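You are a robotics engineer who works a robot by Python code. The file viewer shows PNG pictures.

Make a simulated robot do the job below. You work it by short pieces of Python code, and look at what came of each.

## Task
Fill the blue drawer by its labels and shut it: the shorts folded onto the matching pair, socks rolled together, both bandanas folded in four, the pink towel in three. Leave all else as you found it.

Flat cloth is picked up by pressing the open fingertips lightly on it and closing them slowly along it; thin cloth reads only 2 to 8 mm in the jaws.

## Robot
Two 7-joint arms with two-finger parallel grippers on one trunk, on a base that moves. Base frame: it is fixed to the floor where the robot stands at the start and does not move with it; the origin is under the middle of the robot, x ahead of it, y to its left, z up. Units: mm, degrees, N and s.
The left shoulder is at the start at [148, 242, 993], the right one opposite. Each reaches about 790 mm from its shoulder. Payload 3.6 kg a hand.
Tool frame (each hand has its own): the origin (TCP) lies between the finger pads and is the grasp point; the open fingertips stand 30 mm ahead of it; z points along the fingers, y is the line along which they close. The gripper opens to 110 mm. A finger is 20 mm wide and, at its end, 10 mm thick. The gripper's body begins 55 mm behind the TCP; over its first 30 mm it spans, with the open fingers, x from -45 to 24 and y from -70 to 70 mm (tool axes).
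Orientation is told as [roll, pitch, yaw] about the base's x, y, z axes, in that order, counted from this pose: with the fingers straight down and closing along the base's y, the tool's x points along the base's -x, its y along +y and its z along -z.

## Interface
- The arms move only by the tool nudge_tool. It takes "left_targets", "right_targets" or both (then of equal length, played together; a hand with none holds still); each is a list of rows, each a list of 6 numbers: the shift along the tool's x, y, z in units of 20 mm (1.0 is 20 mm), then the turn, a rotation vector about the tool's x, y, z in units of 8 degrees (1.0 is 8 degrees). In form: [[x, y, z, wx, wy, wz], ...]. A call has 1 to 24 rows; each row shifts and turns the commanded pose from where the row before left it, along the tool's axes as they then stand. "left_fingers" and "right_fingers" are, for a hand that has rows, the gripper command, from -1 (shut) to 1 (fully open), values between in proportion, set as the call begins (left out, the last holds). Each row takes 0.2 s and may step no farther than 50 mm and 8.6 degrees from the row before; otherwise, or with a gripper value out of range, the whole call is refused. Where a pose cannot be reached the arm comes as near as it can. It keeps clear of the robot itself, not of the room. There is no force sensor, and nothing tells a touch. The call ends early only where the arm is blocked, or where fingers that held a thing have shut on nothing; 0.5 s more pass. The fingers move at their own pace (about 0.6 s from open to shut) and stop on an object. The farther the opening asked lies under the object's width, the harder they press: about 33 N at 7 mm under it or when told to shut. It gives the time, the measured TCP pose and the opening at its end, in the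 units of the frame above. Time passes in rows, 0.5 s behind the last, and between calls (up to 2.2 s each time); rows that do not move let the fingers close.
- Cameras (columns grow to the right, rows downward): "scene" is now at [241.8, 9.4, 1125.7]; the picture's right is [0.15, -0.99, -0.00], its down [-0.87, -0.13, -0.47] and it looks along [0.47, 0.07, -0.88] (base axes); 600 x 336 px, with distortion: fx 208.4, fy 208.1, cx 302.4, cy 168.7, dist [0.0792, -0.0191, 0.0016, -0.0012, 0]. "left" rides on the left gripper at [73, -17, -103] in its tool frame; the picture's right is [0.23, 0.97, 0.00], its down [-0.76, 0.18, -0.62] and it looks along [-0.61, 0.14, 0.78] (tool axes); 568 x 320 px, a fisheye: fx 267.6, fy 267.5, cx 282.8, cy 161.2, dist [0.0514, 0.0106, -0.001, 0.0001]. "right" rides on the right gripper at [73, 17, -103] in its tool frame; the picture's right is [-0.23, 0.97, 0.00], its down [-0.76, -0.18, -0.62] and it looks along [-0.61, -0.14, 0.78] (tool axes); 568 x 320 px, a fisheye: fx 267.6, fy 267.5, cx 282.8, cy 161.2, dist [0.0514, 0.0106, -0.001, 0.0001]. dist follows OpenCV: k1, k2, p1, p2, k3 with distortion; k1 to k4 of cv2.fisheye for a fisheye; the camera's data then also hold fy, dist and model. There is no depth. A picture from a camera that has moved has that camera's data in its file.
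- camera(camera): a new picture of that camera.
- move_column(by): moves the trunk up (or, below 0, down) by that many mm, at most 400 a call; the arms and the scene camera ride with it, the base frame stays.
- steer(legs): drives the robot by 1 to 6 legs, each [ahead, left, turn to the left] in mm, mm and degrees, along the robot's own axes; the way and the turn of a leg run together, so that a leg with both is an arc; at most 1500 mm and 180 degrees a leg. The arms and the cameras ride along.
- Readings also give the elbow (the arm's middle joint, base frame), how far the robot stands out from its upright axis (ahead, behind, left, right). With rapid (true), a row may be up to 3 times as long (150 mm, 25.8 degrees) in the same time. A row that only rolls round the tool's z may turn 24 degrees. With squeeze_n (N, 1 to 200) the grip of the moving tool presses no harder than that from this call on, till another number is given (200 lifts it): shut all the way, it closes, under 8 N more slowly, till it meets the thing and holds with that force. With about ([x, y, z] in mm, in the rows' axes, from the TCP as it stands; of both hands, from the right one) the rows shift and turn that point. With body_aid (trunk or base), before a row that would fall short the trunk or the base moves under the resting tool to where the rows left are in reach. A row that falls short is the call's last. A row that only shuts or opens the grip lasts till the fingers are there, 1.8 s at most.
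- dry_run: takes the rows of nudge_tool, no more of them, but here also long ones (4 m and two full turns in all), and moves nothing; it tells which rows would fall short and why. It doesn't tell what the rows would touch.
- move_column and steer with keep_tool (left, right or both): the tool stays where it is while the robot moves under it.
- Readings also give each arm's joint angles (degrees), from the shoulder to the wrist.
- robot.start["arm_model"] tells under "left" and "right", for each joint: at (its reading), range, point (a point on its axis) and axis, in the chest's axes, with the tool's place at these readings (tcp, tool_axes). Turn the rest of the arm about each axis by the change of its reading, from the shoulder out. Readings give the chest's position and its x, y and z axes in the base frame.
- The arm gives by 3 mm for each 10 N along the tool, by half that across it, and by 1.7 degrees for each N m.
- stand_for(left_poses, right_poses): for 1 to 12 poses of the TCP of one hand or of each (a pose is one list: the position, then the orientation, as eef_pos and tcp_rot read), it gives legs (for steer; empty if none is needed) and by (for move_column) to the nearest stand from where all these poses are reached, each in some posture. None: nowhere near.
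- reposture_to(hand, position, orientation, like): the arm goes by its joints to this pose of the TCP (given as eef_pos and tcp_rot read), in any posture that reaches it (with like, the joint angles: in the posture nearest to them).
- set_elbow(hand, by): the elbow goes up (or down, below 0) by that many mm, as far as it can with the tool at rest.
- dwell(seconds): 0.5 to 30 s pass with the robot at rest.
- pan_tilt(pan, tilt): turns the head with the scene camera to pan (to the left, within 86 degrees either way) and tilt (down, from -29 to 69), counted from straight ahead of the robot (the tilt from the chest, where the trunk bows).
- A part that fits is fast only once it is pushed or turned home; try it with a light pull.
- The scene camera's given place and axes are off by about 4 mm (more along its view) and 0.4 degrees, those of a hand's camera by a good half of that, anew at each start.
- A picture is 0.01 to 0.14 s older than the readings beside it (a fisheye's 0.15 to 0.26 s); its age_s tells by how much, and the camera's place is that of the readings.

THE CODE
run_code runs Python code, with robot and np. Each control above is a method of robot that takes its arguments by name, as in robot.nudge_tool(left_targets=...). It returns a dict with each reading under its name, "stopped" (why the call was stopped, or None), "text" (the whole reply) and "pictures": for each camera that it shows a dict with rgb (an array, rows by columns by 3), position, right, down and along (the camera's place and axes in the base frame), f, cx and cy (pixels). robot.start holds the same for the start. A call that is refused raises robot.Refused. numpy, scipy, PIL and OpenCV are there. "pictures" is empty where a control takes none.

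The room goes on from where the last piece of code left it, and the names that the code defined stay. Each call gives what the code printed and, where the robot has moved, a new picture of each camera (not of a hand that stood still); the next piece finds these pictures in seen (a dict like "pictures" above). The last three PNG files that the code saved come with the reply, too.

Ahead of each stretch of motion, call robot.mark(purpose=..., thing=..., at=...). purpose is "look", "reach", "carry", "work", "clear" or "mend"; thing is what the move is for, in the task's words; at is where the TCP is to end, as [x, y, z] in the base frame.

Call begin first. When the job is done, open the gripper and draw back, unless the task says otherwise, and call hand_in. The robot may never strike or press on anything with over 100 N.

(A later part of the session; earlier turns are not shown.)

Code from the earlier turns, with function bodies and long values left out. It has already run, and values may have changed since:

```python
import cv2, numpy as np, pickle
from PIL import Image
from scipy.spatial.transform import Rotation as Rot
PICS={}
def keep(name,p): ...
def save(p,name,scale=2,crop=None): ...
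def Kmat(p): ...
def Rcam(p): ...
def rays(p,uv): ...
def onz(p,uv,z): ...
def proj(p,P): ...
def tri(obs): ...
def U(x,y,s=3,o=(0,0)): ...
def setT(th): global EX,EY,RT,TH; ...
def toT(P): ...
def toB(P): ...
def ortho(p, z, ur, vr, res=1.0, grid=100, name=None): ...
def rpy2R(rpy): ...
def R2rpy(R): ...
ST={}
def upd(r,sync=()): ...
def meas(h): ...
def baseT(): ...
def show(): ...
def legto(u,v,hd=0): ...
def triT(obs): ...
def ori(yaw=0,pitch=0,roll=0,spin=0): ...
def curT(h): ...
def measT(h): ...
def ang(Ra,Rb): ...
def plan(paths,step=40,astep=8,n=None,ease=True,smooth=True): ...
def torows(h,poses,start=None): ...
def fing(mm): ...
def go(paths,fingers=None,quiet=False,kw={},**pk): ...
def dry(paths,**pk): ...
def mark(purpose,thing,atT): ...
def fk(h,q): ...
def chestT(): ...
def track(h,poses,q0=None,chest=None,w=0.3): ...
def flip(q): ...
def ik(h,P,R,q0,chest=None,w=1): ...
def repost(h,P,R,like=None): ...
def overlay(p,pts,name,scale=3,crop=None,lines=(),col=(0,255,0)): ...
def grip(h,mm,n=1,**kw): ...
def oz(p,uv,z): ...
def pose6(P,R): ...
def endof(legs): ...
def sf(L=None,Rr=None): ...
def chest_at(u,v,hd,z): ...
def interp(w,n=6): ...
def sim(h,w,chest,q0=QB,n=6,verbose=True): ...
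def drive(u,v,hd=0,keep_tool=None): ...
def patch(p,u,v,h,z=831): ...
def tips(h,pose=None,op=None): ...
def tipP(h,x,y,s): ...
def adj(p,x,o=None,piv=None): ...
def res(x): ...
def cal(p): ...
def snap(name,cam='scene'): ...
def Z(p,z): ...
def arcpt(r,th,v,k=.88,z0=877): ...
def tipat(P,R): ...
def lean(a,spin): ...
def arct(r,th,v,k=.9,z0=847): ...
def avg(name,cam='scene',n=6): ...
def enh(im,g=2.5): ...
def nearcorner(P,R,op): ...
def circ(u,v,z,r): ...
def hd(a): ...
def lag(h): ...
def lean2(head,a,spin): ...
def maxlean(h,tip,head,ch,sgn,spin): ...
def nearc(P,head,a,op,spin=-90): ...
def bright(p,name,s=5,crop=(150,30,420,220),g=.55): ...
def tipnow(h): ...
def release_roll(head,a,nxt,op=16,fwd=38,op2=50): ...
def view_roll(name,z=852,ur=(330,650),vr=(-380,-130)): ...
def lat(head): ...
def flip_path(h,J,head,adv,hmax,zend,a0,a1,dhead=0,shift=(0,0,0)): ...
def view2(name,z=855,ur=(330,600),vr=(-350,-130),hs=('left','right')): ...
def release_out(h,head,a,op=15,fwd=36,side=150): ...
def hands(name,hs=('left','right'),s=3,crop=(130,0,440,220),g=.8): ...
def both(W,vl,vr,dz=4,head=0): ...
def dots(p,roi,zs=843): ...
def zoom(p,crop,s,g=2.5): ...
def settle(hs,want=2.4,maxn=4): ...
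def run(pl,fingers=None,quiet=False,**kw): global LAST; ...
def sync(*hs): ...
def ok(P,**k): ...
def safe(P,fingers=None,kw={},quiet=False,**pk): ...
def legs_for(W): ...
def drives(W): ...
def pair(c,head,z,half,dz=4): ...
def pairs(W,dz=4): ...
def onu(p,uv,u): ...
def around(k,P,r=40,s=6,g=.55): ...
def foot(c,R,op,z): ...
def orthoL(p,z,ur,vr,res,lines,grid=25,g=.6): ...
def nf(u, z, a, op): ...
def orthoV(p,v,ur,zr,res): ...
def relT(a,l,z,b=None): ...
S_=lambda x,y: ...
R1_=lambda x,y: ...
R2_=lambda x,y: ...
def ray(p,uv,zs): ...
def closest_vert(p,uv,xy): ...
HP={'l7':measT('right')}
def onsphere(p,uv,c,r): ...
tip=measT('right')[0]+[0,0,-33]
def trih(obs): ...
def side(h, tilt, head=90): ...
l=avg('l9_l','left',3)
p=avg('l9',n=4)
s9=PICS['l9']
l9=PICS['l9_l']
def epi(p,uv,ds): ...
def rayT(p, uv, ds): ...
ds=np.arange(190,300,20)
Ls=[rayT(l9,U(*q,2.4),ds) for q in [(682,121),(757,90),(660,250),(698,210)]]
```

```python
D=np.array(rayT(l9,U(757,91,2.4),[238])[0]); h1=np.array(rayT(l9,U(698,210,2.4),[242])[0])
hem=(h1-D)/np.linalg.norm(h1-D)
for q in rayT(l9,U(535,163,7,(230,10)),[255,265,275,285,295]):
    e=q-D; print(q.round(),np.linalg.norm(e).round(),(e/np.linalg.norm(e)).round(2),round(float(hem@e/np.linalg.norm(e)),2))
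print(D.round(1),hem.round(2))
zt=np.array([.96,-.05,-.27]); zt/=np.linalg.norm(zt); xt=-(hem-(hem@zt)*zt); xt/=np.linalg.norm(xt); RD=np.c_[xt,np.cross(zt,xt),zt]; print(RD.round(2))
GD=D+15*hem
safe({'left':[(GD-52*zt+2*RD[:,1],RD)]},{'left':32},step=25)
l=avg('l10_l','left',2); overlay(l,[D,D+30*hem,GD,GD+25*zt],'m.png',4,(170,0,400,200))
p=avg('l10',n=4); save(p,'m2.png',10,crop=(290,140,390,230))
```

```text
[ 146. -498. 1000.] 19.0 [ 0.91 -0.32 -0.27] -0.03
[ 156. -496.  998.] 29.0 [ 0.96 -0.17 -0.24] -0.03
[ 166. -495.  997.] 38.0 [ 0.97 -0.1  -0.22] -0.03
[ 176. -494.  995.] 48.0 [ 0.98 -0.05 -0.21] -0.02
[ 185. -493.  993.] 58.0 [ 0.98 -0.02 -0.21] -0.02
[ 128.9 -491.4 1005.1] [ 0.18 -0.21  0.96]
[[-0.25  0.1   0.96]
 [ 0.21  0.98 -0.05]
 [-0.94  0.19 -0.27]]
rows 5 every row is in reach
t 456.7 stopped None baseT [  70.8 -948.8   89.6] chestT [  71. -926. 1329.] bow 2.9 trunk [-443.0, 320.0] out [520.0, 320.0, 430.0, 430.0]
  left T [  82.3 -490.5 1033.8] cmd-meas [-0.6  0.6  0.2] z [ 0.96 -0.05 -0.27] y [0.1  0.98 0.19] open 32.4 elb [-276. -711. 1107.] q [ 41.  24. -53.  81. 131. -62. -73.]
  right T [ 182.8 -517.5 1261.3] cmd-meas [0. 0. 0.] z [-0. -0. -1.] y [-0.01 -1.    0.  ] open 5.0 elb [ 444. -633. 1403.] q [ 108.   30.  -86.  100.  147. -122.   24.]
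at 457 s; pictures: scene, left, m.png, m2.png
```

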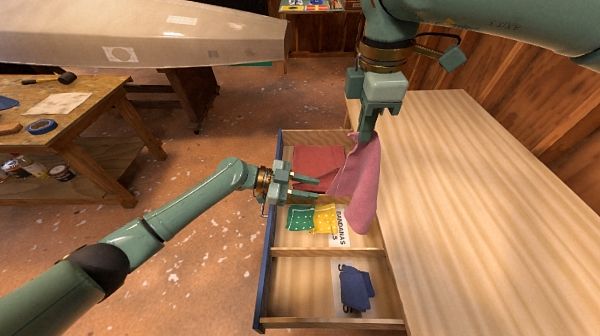

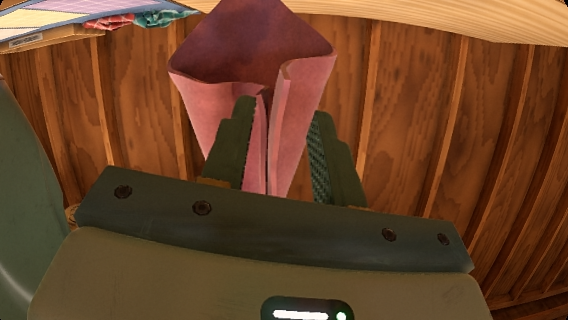

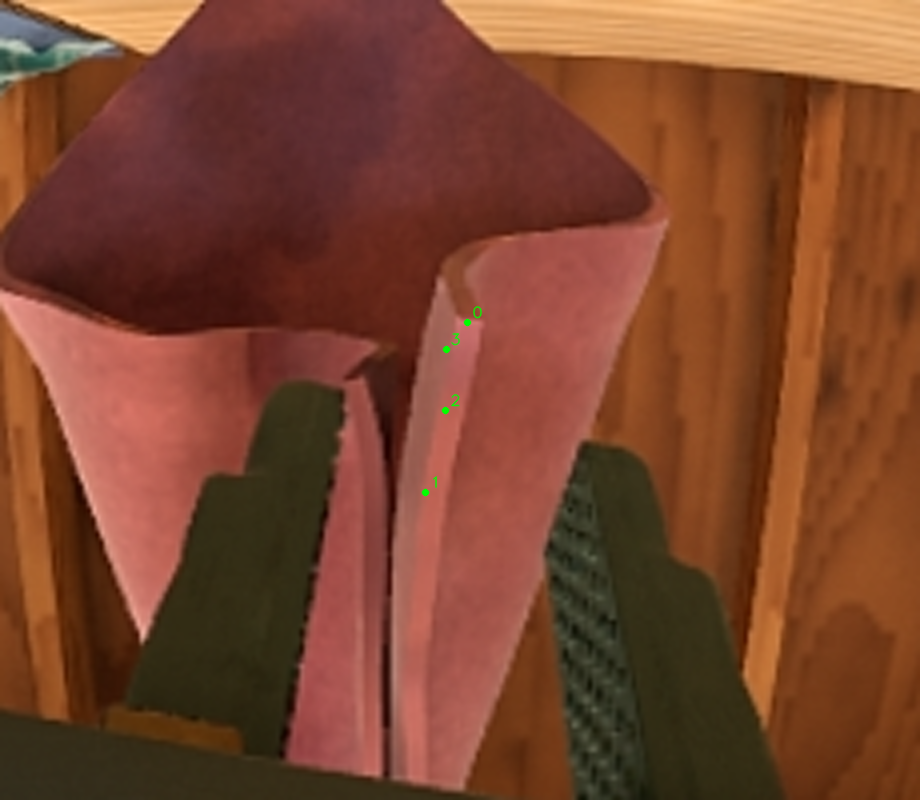

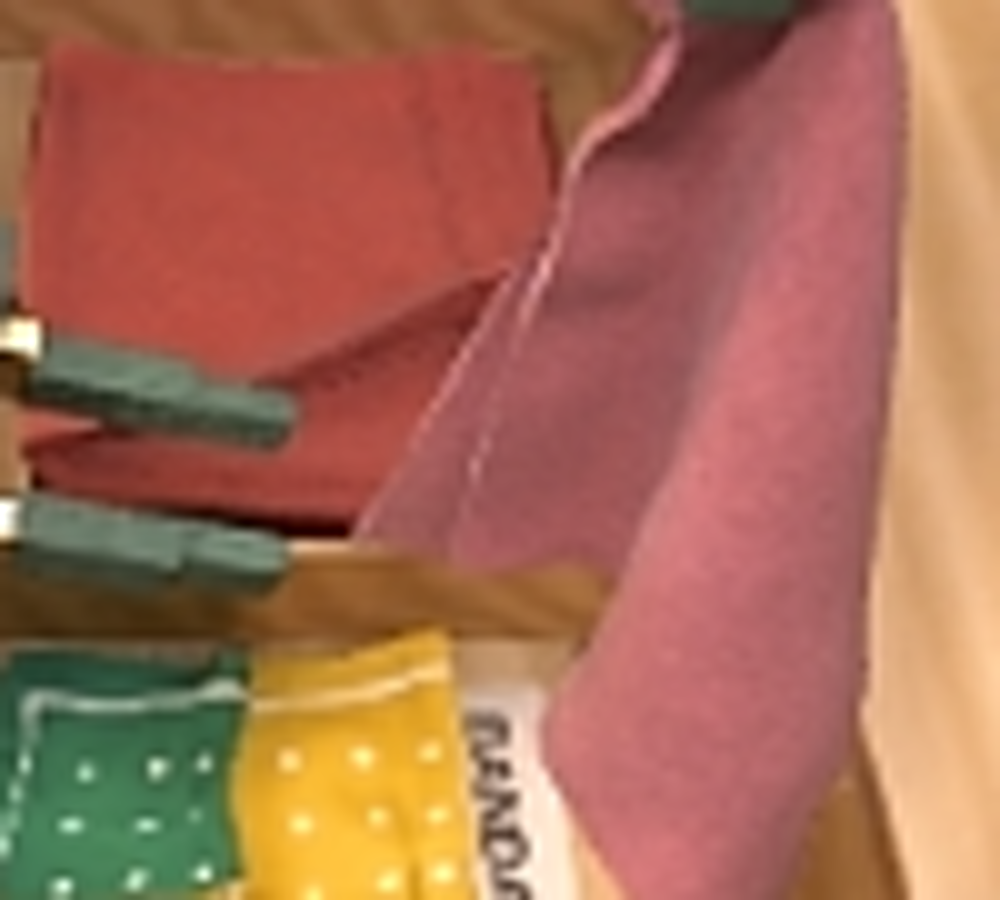

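```python
safe({'left':[(GD-5*zt+2.5*RD[:,1]-1*hem,RD)]},{'left':23},step=14,quiet=True)
la=snap('l11a_l','left')
grip('left',0,squeeze_n=30)
l=avg('l11_l','left',2); save(np.concatenate([x['rgb'][:200,170:400] for x in (la,l)],1),'m.png',3)
p=avg('l11',n=4); save(p,'m2.png',10,crop=(290,140,390,230))
```

```text
rows 5 every row is in reach
t 458.9 stopped None baseT [  70.8 -948.8   89.6] chestT [  71. -927. 1330.] bow 2.9 trunk [-443.0, 320.0] out [520.0, 320.0, 400.0, 430.0]
  left T [ 126.4 -491.6 1020.4] cmd-meas [ 0.4 -0.   0. ] z [ 0.96 -0.05 -0.27] y [0.1  0.98 0.19] open 2.9 elb [-244. -702. 1103.] q [ 42.  18. -56.  76. 128. -58. -75.]
  right T [ 183.  -517.4 1261.2] cmd-meas [-0.1 -0.1  0.1] z [-0. -0. -1.] y [-0.01 -1.    0.  ] open 5.0 elb [ 444. -633. 1403.] q [ 108.   30.  -86.  100.  146. -122.   24.]
at 459 s; pictures: scene, left, m.png, m2.png
```

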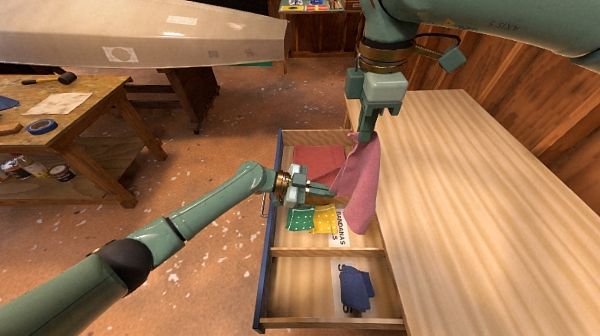

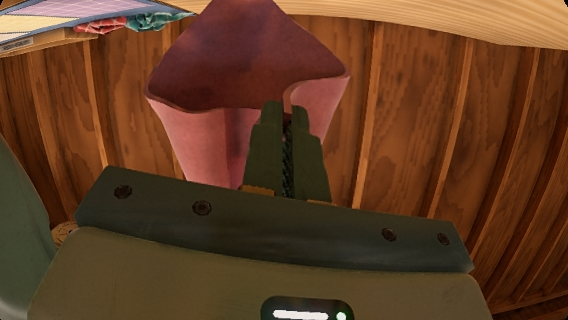

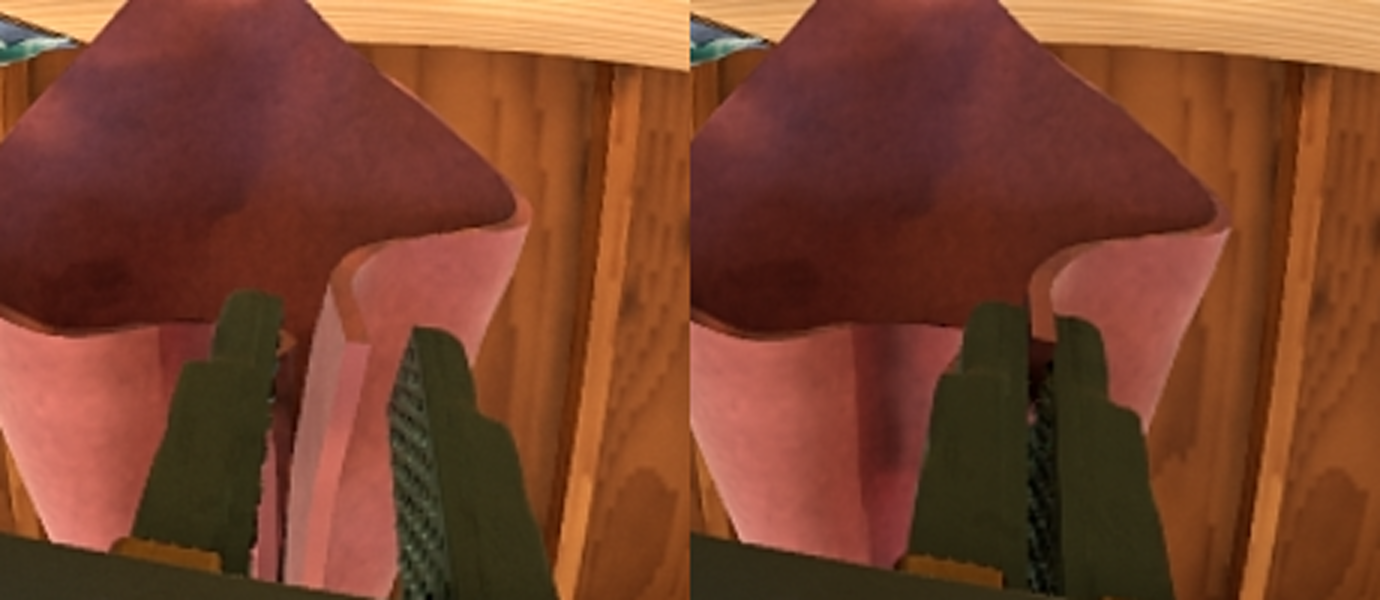

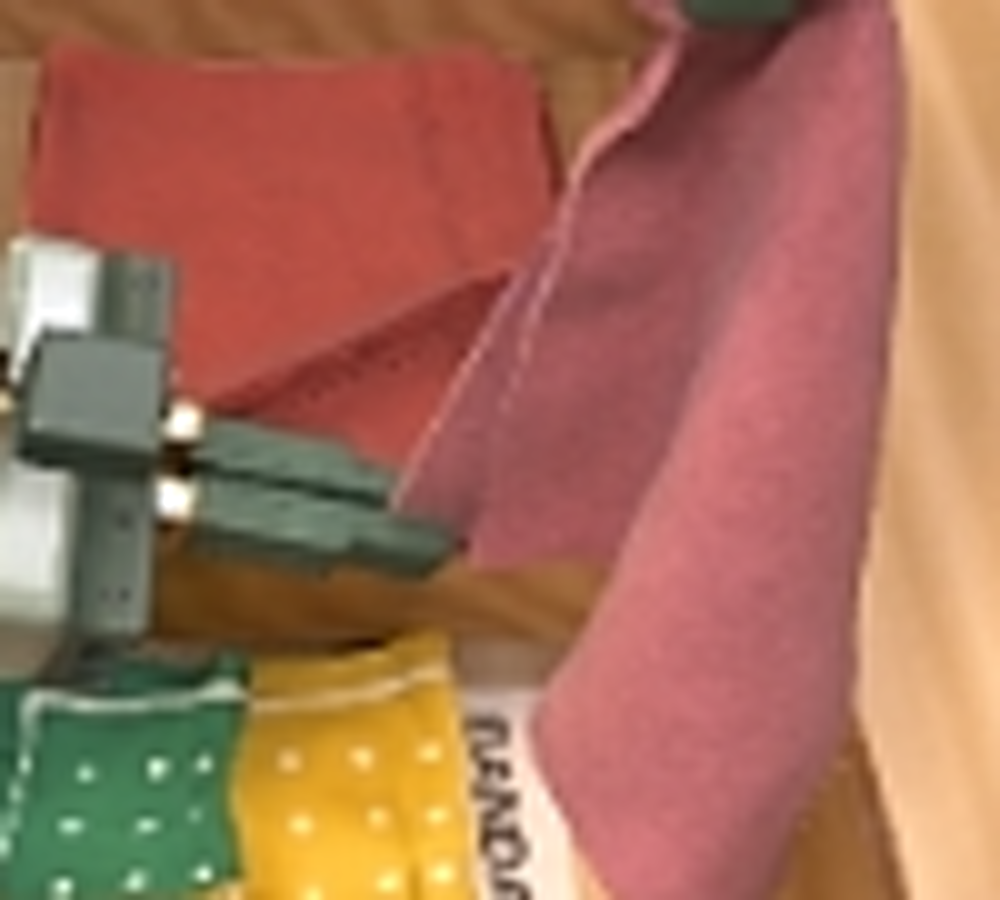

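```python
Rr_=lambda th: ori(90+th,0,0,-90)
RLp=side('left',0)
P={'left':[((95,-490,1045),side('left',62)),((55,-495,1095),side('left',40)),((35,-500,1140),side('left',18)),((32,-500,1165),RLp)],
   'right':[((200,-512,1252),Rr_(40)),((222,-506,1225),Rr_(90)),((240,-502,1195),Rr_(135)),((247,-500,1172),Rr_(175))]}
for a,b in zip(P['left'],P['right']): print(np.linalg.norm((np.array(a[0])+15*a[1][:,2])-(np.array(b[0])+22*b[1][:,2])).round())
o=sim('right',[curT('right')]+P['right'],chestT(),q0=ST['right_joint angles'])
ch=chest_at(71,-949,90,1180)
lay=[((255,-515,1010),Rr_(175)),((255,-420,920),Rr_(175)),((255,-520,840),Rr_(175)),((255,-430,765),Rr_(175))]
o2=sim('right',lay,ch,q0=o[-1][0])
o3=sim('left',[((10,)+tuple(a[1:]),RLp) for a,b in lay],ch,q0=[107,28,-88,99,144,-119,22])
dry(P,step=25,astep=7)
```

```text
214.0
198.0
206.0
215.0
    right [ 113.   30.  -94.  100.  146. -114.   18.] err 0.0 0.0 elb [ 444. -641. 1427.]
    right [ 109.   32.  -90.  101.  145. -118.  -21.] err 0.0 0.0 elb [ 457. -641. 1405.]
    right [ 103.   36.  -87.  102.  140. -120.  -72.] err 0.0 0.0 elb [ 474. -644. 1376.]
    right [  96.   39.  -84.  104.  135. -120. -119.] err 0.0 0.0 elb [ 487. -649. 1347.]
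    right [  86.   39.  -76.  104.  132. -126. -156.] err 0.0 0.0 elb [ 489. -650. 1307.]
    right [  91.   45.  -76.  118.  132. -124. -150.] err 0.0 0.0 elb [ 515. -633. 1151.]
    right [  74.   34.  -65.   92.  113. -124. -170.] err 0.0 0.0 elb [ 463. -617. 1071.]
    right [  58.   42.  -67.  112.   99. -117. -163.] err 0.0 0.0 elb [ 500. -675. 1019.]
    right [  62.   30.  -73.   80.   89.  -98. -170.] err 0.1 17.7 elb [ 446. -640. 1012.]
    left [ 106.   24.  -93.  108.  129. -106.   27.] err 0.0 0.0 elb [-273. -576. 1210.]
    left [  91.   18.  -90.   82.  115. -104.    8.] err 0.0 0.0 elb [-238. -568. 1133.]
    left [ 80.  23. -95. 103. 101. -99.  22.] err 0.0 0.0 elb [-267. -589. 1078.]
    left [ 70.  13. -87.  70.  92. -93.  -4.] err 0.0 0.0 elb [-214. -598. 1029.]
rows 27 every row is in reach
at 459 s; pictures: scene
```

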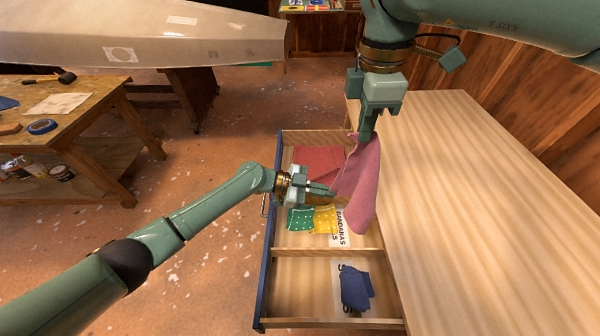

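```python
P['right'][-1]=((247,-500,1172),Rr_(165))
mark('work','pink towel',(32,-500,1165))
go(P,step=25,astep=7)
p=avg('l12',n=4); save(p,'m2.png',5,crop=(210,70,440,280))
hands('l12',s=2,crop=(0,0,568,320),g=.8)
```

```text
t 465.0 stopped None baseT [  70.8 -948.8   89.6] chestT [  71. -927. 1329.] bow 2.9 trunk [-443.0, 320.0] out [510.0, 320.0, 370.0, 480.0]
  left T [  31.8 -499.9 1165.3] cmd-meas [ 0.2 -0.1 -0.3] z [ 0.  0. -1.] y [-0.  1.  0.] open 2.9 elb [-239. -603. 1371.] q [ 101.   18.  -96.   94.  130. -104.   18.]
  right T [ 246.9 -500.5 1172.6] cmd-meas [ 0.1  0.5 -0.6] z [ 0.  0. -1.] y [0.26 0.97 0.  ] open 5.0 elb [ 479. -648. 1271.] q [  78.   36.  -64.  105.  136. -141. -137.]
at 466 s; pictures: scene, right, left, m2.png
```

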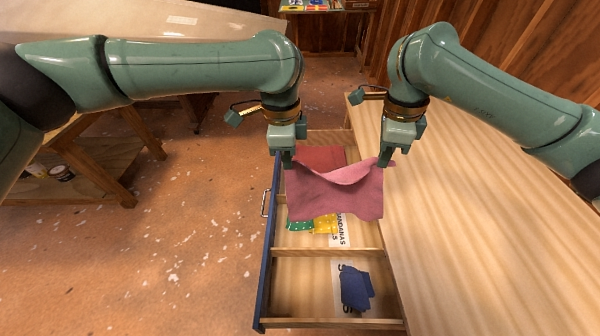

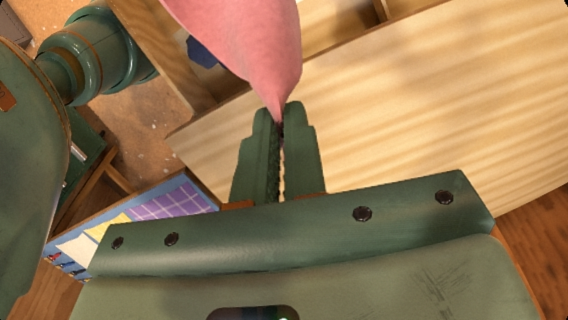

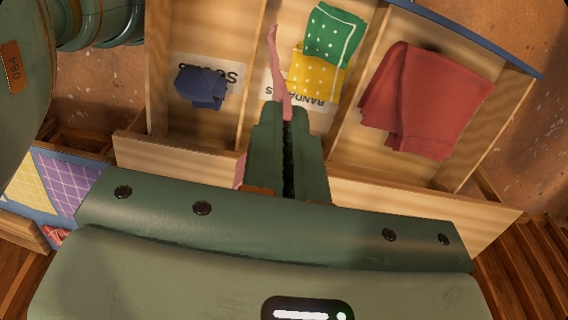

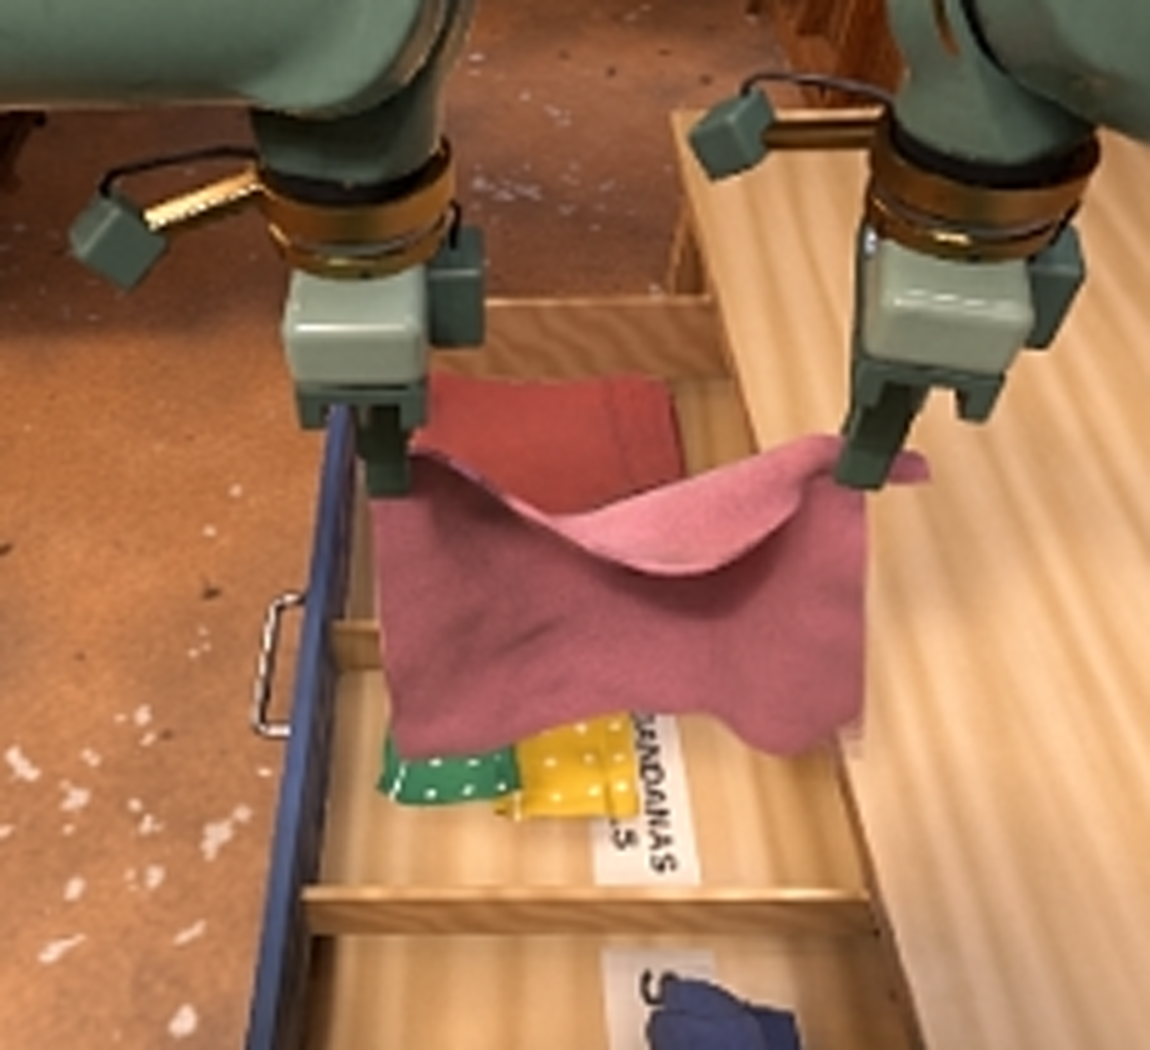

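```python
go({'left':[((12,-500,1166),RLp)],'right':[((251,-500,1172),Rr_(170))]},step=12)
p=avg('l13',n=4); save(p,'m2.png',5,crop=(210,70,440,280))
save(np.concatenate([orthoV(p,-500,(-50,350),(800,1250),.5)[:,::-1]],1),'o1.png',1)
```

```text
t 467.9 stopped None baseT [  70.8 -948.8   89.6] chestT [  71. -926. 1329.] bow 2.9 trunk [-443.0, 320.0] out [510.0, 320.0, 390.0, 480.0]
  left T [  12.  -499.4 1166.2] cmd-meas [ 0.  -0.6 -0.2] z [ 0.  0. -1.] y [-0.  1.  0.] open 2.9 elb [-257. -608. 1370.] q [ 102.   22.  -96.   96.  130. -104.   17.]
  right T [ 251.3 -500.5 1171.7] cmd-meas [-0.3  0.5  0.3] z [ 0.  0. -1.] y [0.17 0.99 0.  ] open 5.0 elb [ 480. -650. 1267.] q [  77.   37.  -62.  105.  137. -142. -141.]
at 468 s; pictures: scene, right, left, m2.png, o1.png
```

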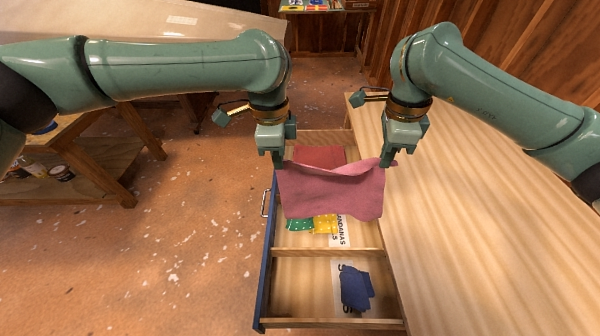

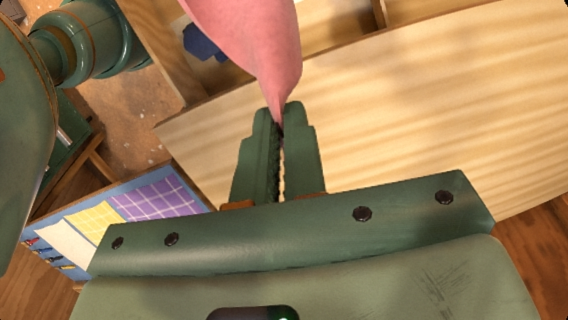

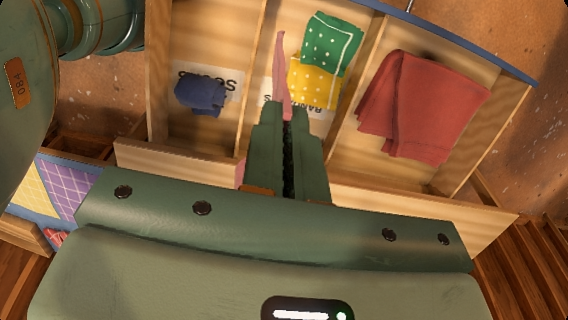

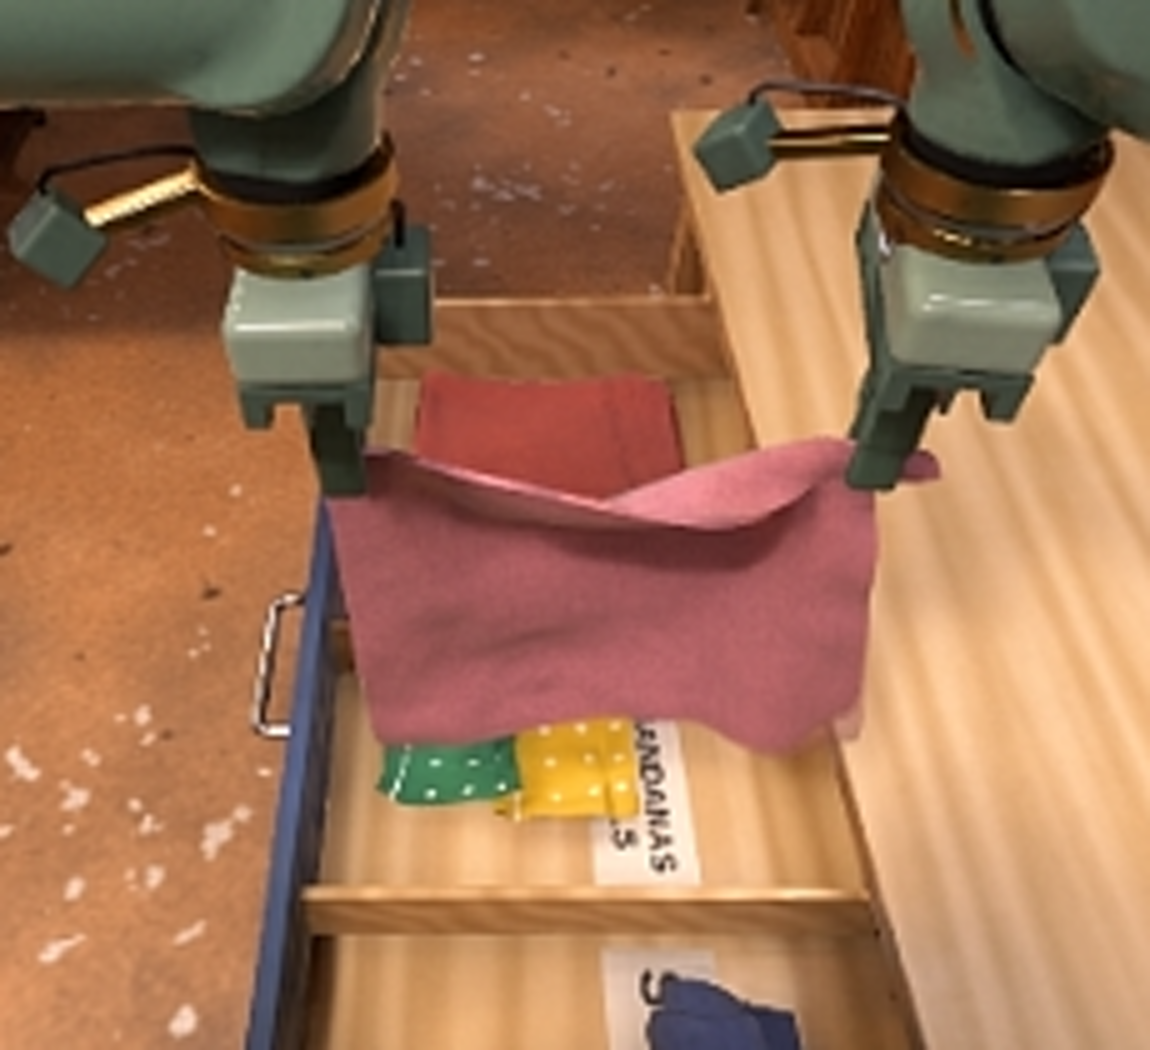

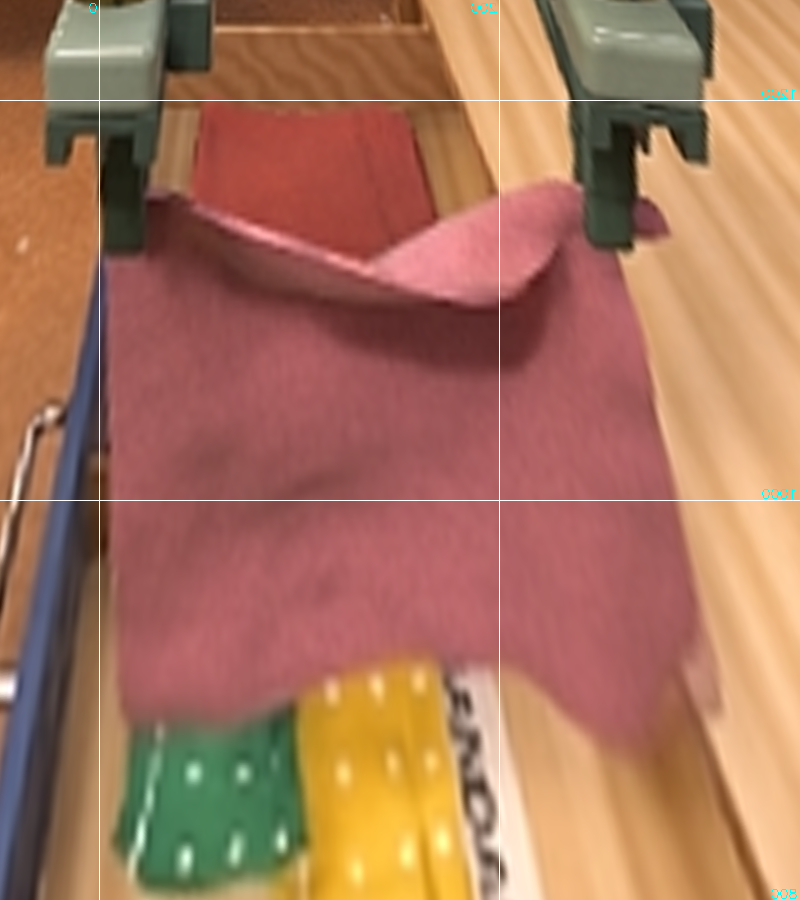

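```python
s13=PICS['l13']; l13=avg('l13_l','left',2); r13=avg('l13_r','right',2)
save(l13,'m.png',6,crop=(220,0,380,130))
print('C',triT([(s13,U(378,745,5,(210,70))),(l13,(283,31))]))
def simZ(paths,Lg,L=240.,mu=.6,mus=.9,step=None,wall=-528,T_end=1.0,speed=110,N=20,th=3.5):
    """paths: (K,W,3) waypoints (v,z,lean deg; lean>0: fingers point to -v). returns frames"""
    paths=np.array(paths,float); K,W,_=paths.shape; l=L/N; Lg=np.array(Lg,float)*np.ones(K); step=np.zeros(K) if step is None else np.array(step,float)*np.ones(K)
    g=9810.; Bk=(g/l*Lg**3)[:,None]; dt=3.5e-4; ks=1.2e6; kc=5e5
    seg=np.linalg.norm(np.diff(paths[:,:,:2],axis=1),axis=2).max(0); ts=np.r_[0,np.cumsum(seg/speed)]
    x=np.zeros((K,N+3,2)); x[:,:,0]=paths[:,0,0:1]; x[:,:,1]=paths[:,0,1:2]+l*(2-np.arange(N+3))   # nodes 0,1 inside the jaws, 2 at the tips
    x[:,0,1]=x[:,2,1]+20; x[:,1,1]=x[:,2,1]+l
    v=np.zeros_like(x); an=np.zeros((K,N+3)); M=N+3; ss=np.zeros((K,M,M-1)); I,J=np.meshgrid(np.arange(M),np.arange(M-1),indexing='ij'); far=(J>I+1)|(J<I-2); far&=(I>1)&(J>0)
    frames=[]; nxt=0; n=int((ts[-1]+T_end*2)/dt)
    for it in range(n):
        t=it*dt; held=t<ts[-1]+T_end*.5
        if nxt<W and t>=ts[nxt]: frames.append(x.copy()); nxt+=1
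        k=min(np.searchsorted(ts,t,'right')-1,W-2); f=min(1,(t-ts[k])/(ts[k+1]-ts[k])); h=paths[:,k]*(1-f)+paths[:,k+1]*f
        F=np.zeros_like(x); F[:,:,1]-=g
        e=np.diff(x,axis=1); le=np.linalg.norm(e,axis=2); tg=e/le[...,None]; l0=np.r_[max(20-l,6),np.full(M-2,l)]
        fs=(ks*(le-l0)+150*((np.diff(v,axis=1)*tg).sum(2)))[...,None]*tg; F[:,:-1]+=fs; F[:,1:]-=fs
        a=np.arctan2(tg[:,:-1,0]*tg[:,1:,1]-tg[:,:-1,1]*tg[:,1:,0],(tg[:,:-1]*tg[:,1:]).sum(2)); m=Bk/l*a
        nr=np.stack([-tg[...,1],tg[...,0]],-1)/le[...,None]
        q=np.zeros((K,M-1)); q[:,1:]-=m; q[:,:-1]+=m; fb=q[...,None]*nr; F[:,1:]+=fb; F[:,:-1]-=fb
        fl=th/2+step[:,None]*np.clip((x[:,:,0]+468)/14,0,1); sl=step[:,None]/14*((x[:,:,0]>-468)&(x[:,:,0]<-454))
        pen=np.maximum(0,(fl-x[:,:,1])/np.sqrt(1+sl**2)); fn=np.maximum(0,kc*pen-300*v[:,:,1]*(pen>0)); an=np.clip(an+v[:,:,0]*dt,-mu*fn/kc,mu*fn/kc)
        c_=1/np.sqrt(1+sl**2); F[:,:,1]+=fn*c_-kc*an*sl*c_; F[:,:,0]+=-fn*sl*c_-kc*an*c_
        F[:,:,0]+=kc*np.maximum(0,wall+th/2-x[:,:,0])*(x[:,:,1]<92)*(x[:,:,0]>wall-6)
        d=x[:,:,None]-x[:,None,:-1]; u_=np.clip((d*tg[:,None]).sum(3),0,le[:,None]); r=d-u_[...,None]*tg[:,None]; dist=np.sqrt((r*r).sum(3))+1e-9
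        pn=np.maximum(0,th-dist)*far
        if pn.any():
            nn=r/dist[...,None]; w_=(u_/le[:,None])[...,None]; vr=v[:,:,None]-(v[:,None,:-1]*(1-w_)+v[:,None,1:]*w_)
            fn2=.4*kc*pn; ss=np.clip(ss+(vr*tg[:,None]).sum(3)*dt,-mus*pn,mus*pn); fc=fn2[...,None]*nn-.4*kc*ss[...,None]*tg[:,None]-60*vr*(pn>0)[...,None]
            F+=fc.sum(2); F[:,:-1]-=(fc*(1-w_)).sum(1); F[:,1:]-=(fc*w_).sum(1)
        v+=dt*(F-8*v); 
        if held:
            up=np.stack([np.sin(np.radians(h[:,2])),np.cos(np.radians(h[:,2]))],-1)
            for i_,dd in ((2,0),(1,l),(0,l+l0[0])): v[:,i_]=(h[:,:2]+dd*up-x[:,i_])/dt
        x+=dt*v
    frames.append(x.copy()); return np.array(frames)
def drawZ(fr,name,cols=3,step=None):
    K=fr.shape[1]; ims=[]
    for k in range(K):
        im=np.full((300,420,3),255,np.uint8); f=lambda P:np.c_[(P[:,0]+560)*2,290-P[:,1]*2].round().astype(np.int32)
        s_=0 if step is None else step[k]
        cv2.polylines(im,[f(np.array([[-528,92],[-528,0],[-468,0],[-454,s_],[-350,s_]],float))],False,(120,80,0),2)
        for j in range(len(fr)): cv2.polylines(im,[f(fr[j,k])],False,(220,0,80) if j==len(fr)-1 else (170,170,200),2 if j==len(fr)-1 else 1,cv2.LINE_AA)
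        cv2.putText(im,str(k),(5,15),0,.5,(0,0,0),1); ims.append(im)
    while len(ims)%cols: ims.append(np.full((300,420,3),255,np.uint8))
    Image.fromarray(np.concatenate([np.concatenate(ims[i:i+cols],1) for i in range(0,len(ims),cols)],0)).save(name)
import time; t0=time.time()
base=[(-520,250,0),(-520,240,0),(-490,225,0),(-435,165,0),(-480,140,0),(-522,100,0),(-520,85,0),(-480,70,0),(-452,38,20)]
Lgs=[13,17,21]*2; st=[0]*3+[18]*3
fr=simZ([base]*6,Lgs,step=st,speed=160,T_end=.6); print(time.time()-t0); drawZ(fr,'o1.png',3,st)
```

```text
C (array([  11.3, -500.2,  886.7]), [0.4, 0.4])
4.505550384521484
at 470 s; pictures: m.png, o1.png
```

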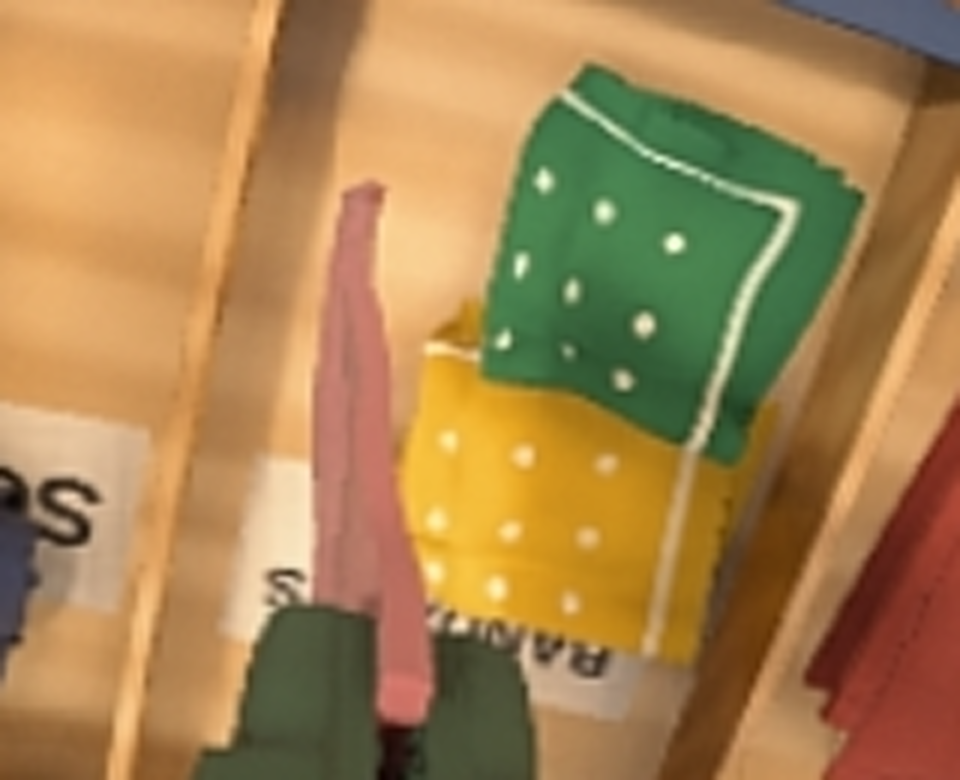

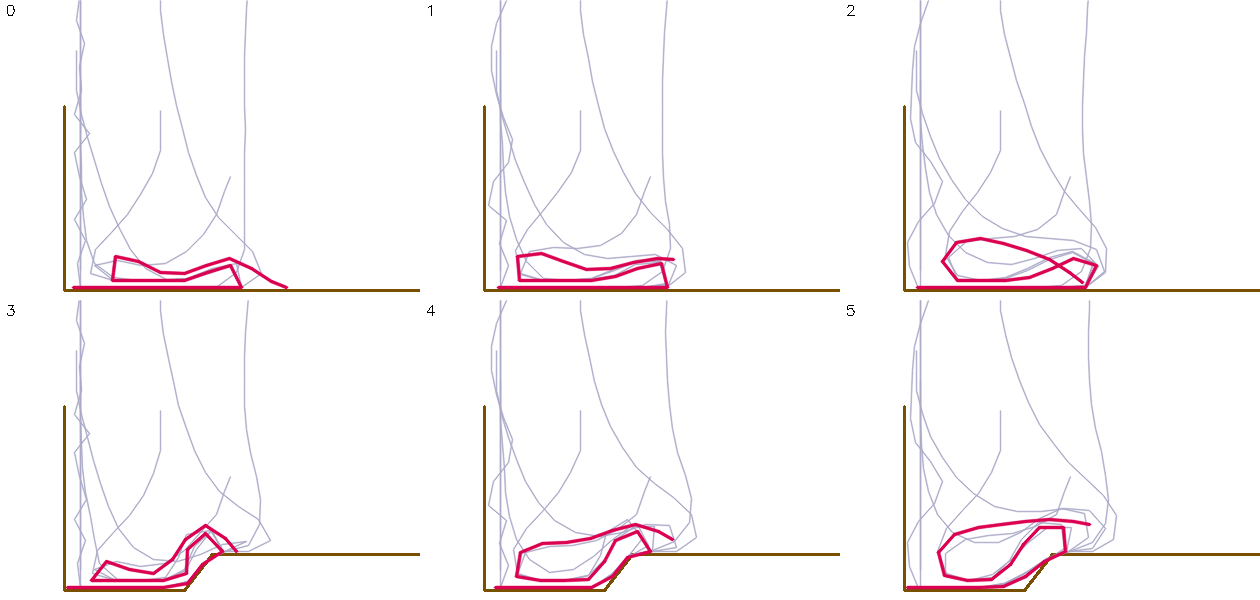

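```python
def lineVZ(p,uv):
    c0=toT(np.array(p['position'])); a=np.array(rayT(p,uv,[400])[0]); return c0[1:],(a-c0)[1:]/np.linalg.norm((a-c0)[1:]),a
def meetVZ(obs):
    A_=np.zeros((2,2)); b_=np.zeros(2)
    for p,uv in obs:
        c0,d,_=lineVZ(p,uv); M=np.eye(2)-np.outer(d,d); A_+=M; b_+=M@c0
    return np.linalg.solve(A_,b_).round(1)
ims=[]
for k,p_ in (('k22',PICS['k22']),('l13',s13),('l13_l',l13)):
    overlay(p_,[],'t.png',3,None,lines=[[(-40,-532,z),(310,-532,z)] for z in (790,)]+[[(-40,-528,700),(310,-528,700)],[(-40,-322,700),(310,-322,700)],[(-40,-318,790),(310,-318,790)]])
    c_=proj(p_,toB(np.array([[130,-470,750.]])))[0]*3; im=np.pad(np.array(Image.open('t.png')),((300,300),(300,300),(0,0))); x,y=int(c_[0])+300,int(c_[1])+300
    ims.append(im[y-230:y+230,x-220:x+220])
save(np.concatenate(ims,1),'m.png',1)
# path search
def score(x,L=249.):
    l=L/20; s=np.r_[0,20-l,20+l*np.arange(21)]; T=s[-1]; tri_=np.where(s<T/3,1-s/(T/3),np.where(s<2*T/3,s/(T/3)-1,3-s/(T/3)))*(T/3-2)
    e=x[:,:,0]-tri_; e-=e.mean(1,keepdims=True); return np.sqrt((e**2).mean(1))
def mk(q): return [(-522,256,0),(-522,249,0),(-492,236,0),(q[0],q[1],0),(q[2],q[3],0),(q[4],q[5],0),(q[6],q[7],5),(q[8],40,15)]
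q0=np.array([-430,172,-485,148,-525,108,-482,75,-448.]); rng=np.random.default_rng(0); sig=np.array([6,7,8,7,3,6,8,6,5.])
cases=[(14,0),(17,18),(20,0),(20,18)]
t0=time.time()
for gen in range(3):
    Q=q0+sig*rng.standard_normal((14,9)); Q[0]=q0; Q[:,4]=np.maximum(Q[:,4],-530); Q[:,5]=np.maximum(Q[:,5],104)
    fr=simZ([mk(q) for q in Q for _ in cases],[c_[0] for q in Q for c_ in cases],L=249.,step=[c_[1] for q in Q for c_ in cases],speed=170,T_end=.45)
    sc=score(fr[-1]).reshape(len(Q),-1); m_=sc.mean(1); o_=np.argsort(m_); print(gen,m_[0].round(1),sc[o_[0]].round(1),Q[o_[0]].round(),round(time.time()-t0))
    q0=Q[o_[:3]].mean(0); sig*=.8
    if time.time()-t0>70: break
drawZ(fr[:,o_[0]*4:o_[0]*4+4],'o1.png',2,[c_[1] for c_ in cases]); print(q0.round())
```

```text
0 6.5 [10.8  3.6  2.   3.4] [-426.  178. -476.  154. -522.  108. -493.   74. -452.] 30
1 5.7 [10.3  3.1  2.9  4.6] [-431.  181. -474.  152. -523.  104. -484.   64. -450.] 59
2 5.4 [9.9 2.8 3.  4.8] [-437.  186. -473.  154. -525.  104. -490.   69. -452.] 87
[-429.  179. -476.  155. -524.  105. -496.   70. -452.]
at 470 s; pictures: t.png, m.png, o1.png
```

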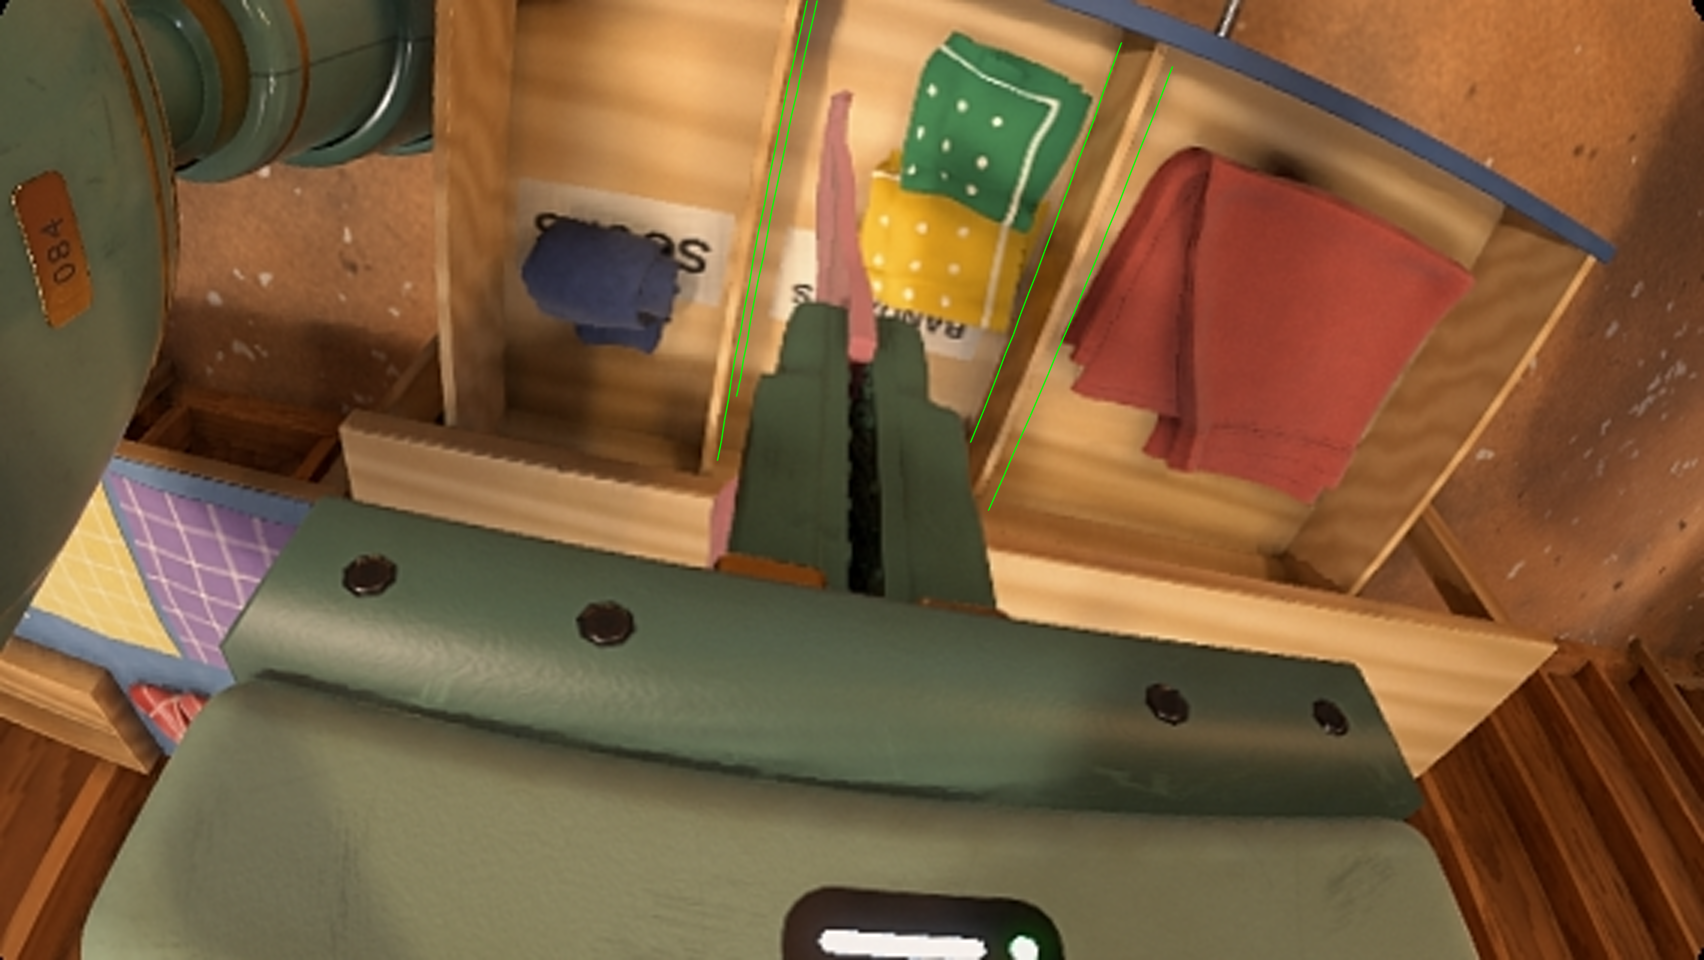

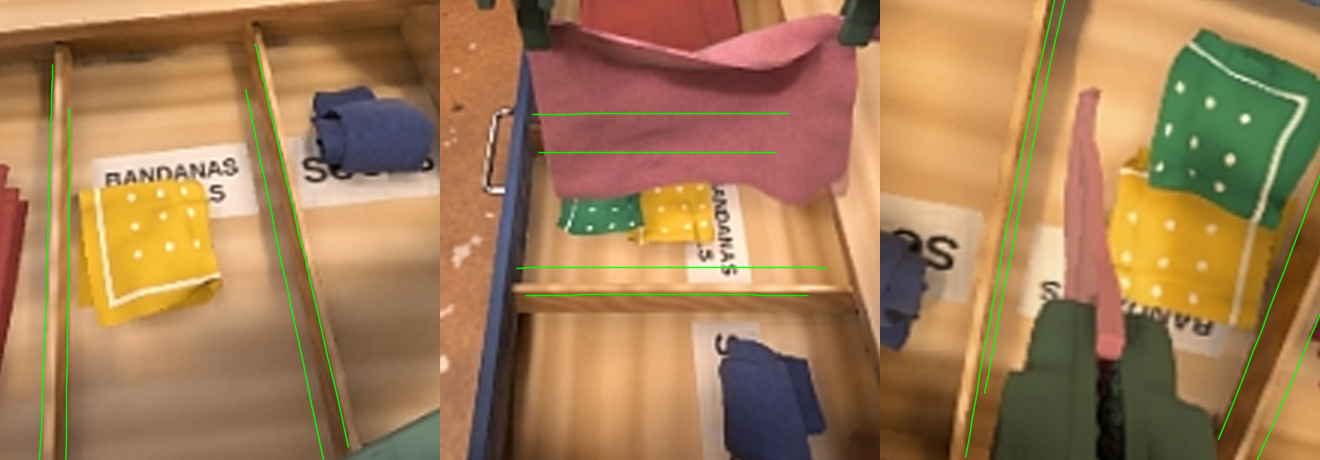

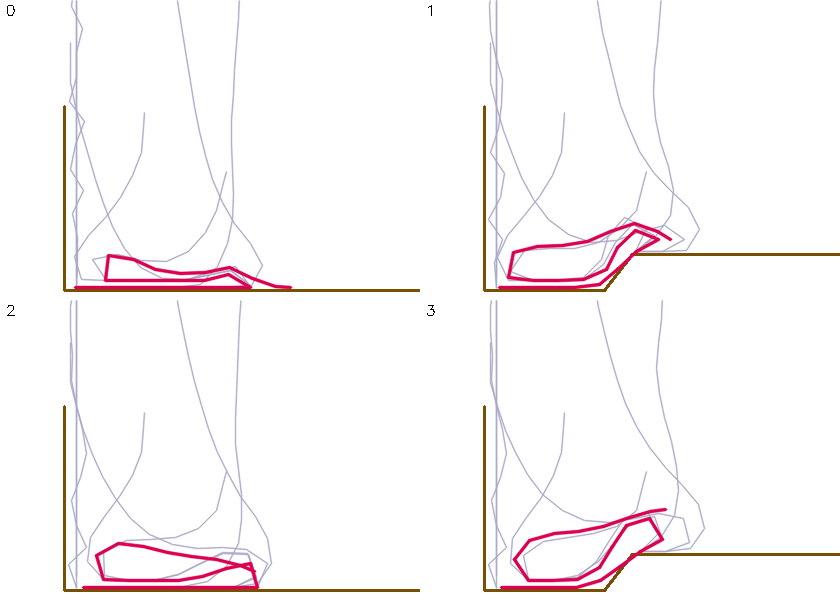

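```python
def prof(p,P0,P1,n=41):
    Pp=np.linspace(P0,P1,n); out=[]
    for du in range(-30,31,10):
        uv=proj(p,toB(Pp+[du,0,0])).astype(np.float32); out.append(cv2.remap(p['rgb'],uv[None,:,0],uv[None,:,1],cv2.INTER_LINEAR)[0].astype(float).mean(1))
    return Pp,np.mean(out,0)
obs=[]
for k,p_,u_ in (('k22',PICS['k22'],100),('l13',s13,100),('l13_l',l13,60),('l8_r',None,0))[:3]:
    Pp,I_=prof(p_,(u_,-560,800),(u_,-510,800),51); print(k,toT(p_['position']).round(),I_.round().astype(int).tolist())
```

```text
k22 [ -73. -419. 1330.] [183, 183, 183, 183, 183, 183, 182, 181, 181, 180, 179, 179, 178, 178, 177, 177, 176, 176, 175, 174, 173, 172, 172, 173, 175, 179, 179, 169, 158, 132, 107, 93, 94, 96, 97, 98, 100, 101, 101, 100, 102, 104, 108, 111, 112, 112, 113, 114, 115, 116, 117]
l13 [  71. -829. 1487.] [166, 173, 175, 173, 172, 173, 179, 185, 190, 190, 189, 189, 189, 189, 190, 190, 191, 191, 192, 192, 192, 193, 192, 192, 192, 192, 191, 191, 190, 189, 188, 187, 187, 185, 184, 183, 182, 180, 179, 178, 177, 175, 174, 174, 173, 172, 170, 168, 166, 164, 163]
l13_l [ -62. -518. 1268.] [161, 161, 161, 160, 159, 159, 158, 158, 158, 157, 157, 156, 156, 156, 155, 154, 153, 153, 154, 159, 164, 165, 165, 162, 151, 132, 118, 117, 123, 127, 128, 129, 130, 129, 129, 129, 129, 130, 131, 132, 134, 135, 137, 138, 140, 142, 147, 153, 161, 168, 175]
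at 470 s; pictures: none, as the robot has not moved
```

```python
UL,UR=-1,247
mark('carry','pink towel',(UL,-505,1000))
go({'left':[((UL,-503,1166),RLp)],'right':[((UR,-503,1172),Rr_(168))]},step=12,quiet=True)
p=avg('l14',n=3); save(p,'m2.png',5,crop=(210,70,440,280))
upd(robot.move_column(by=-160),('left','right')); show()
p=avg('l15',n=4); save(p,'m.png',4,crop=(190,70,460,310))
hands('l15',s=2,crop=(0,0,568,320),g=.8)
```

```text
t 474.3 stopped None baseT [  70.8 -948.8   89.6] chestT [  71. -887. 1170.] bow 9.3 trunk [-283.0, 480.0] out [500.0, 320.0, 410.0, 500.0]
  left T [  -0.7 -503.8 1007.5] cmd-meas [0. 0. 0.] z [ 0. -0. -1.] y [ 0.  1. -0.] open 2.9 elb [-279. -578. 1228.] q [ 112.   26.  -99.  108.  131. -100.   21.]
  right T [ 246.7 -504.7 1013.6] cmd-meas [0. 0. 0.] z [ 0.  0. -1.] y [0.21 0.98 0.  ] open 5.0 elb [ 505. -621. 1146.] q [  92.   43.  -75.  115.  135. -127. -141.]
at 475 s; pictures: scene, right, left, m2.png, m.png
```

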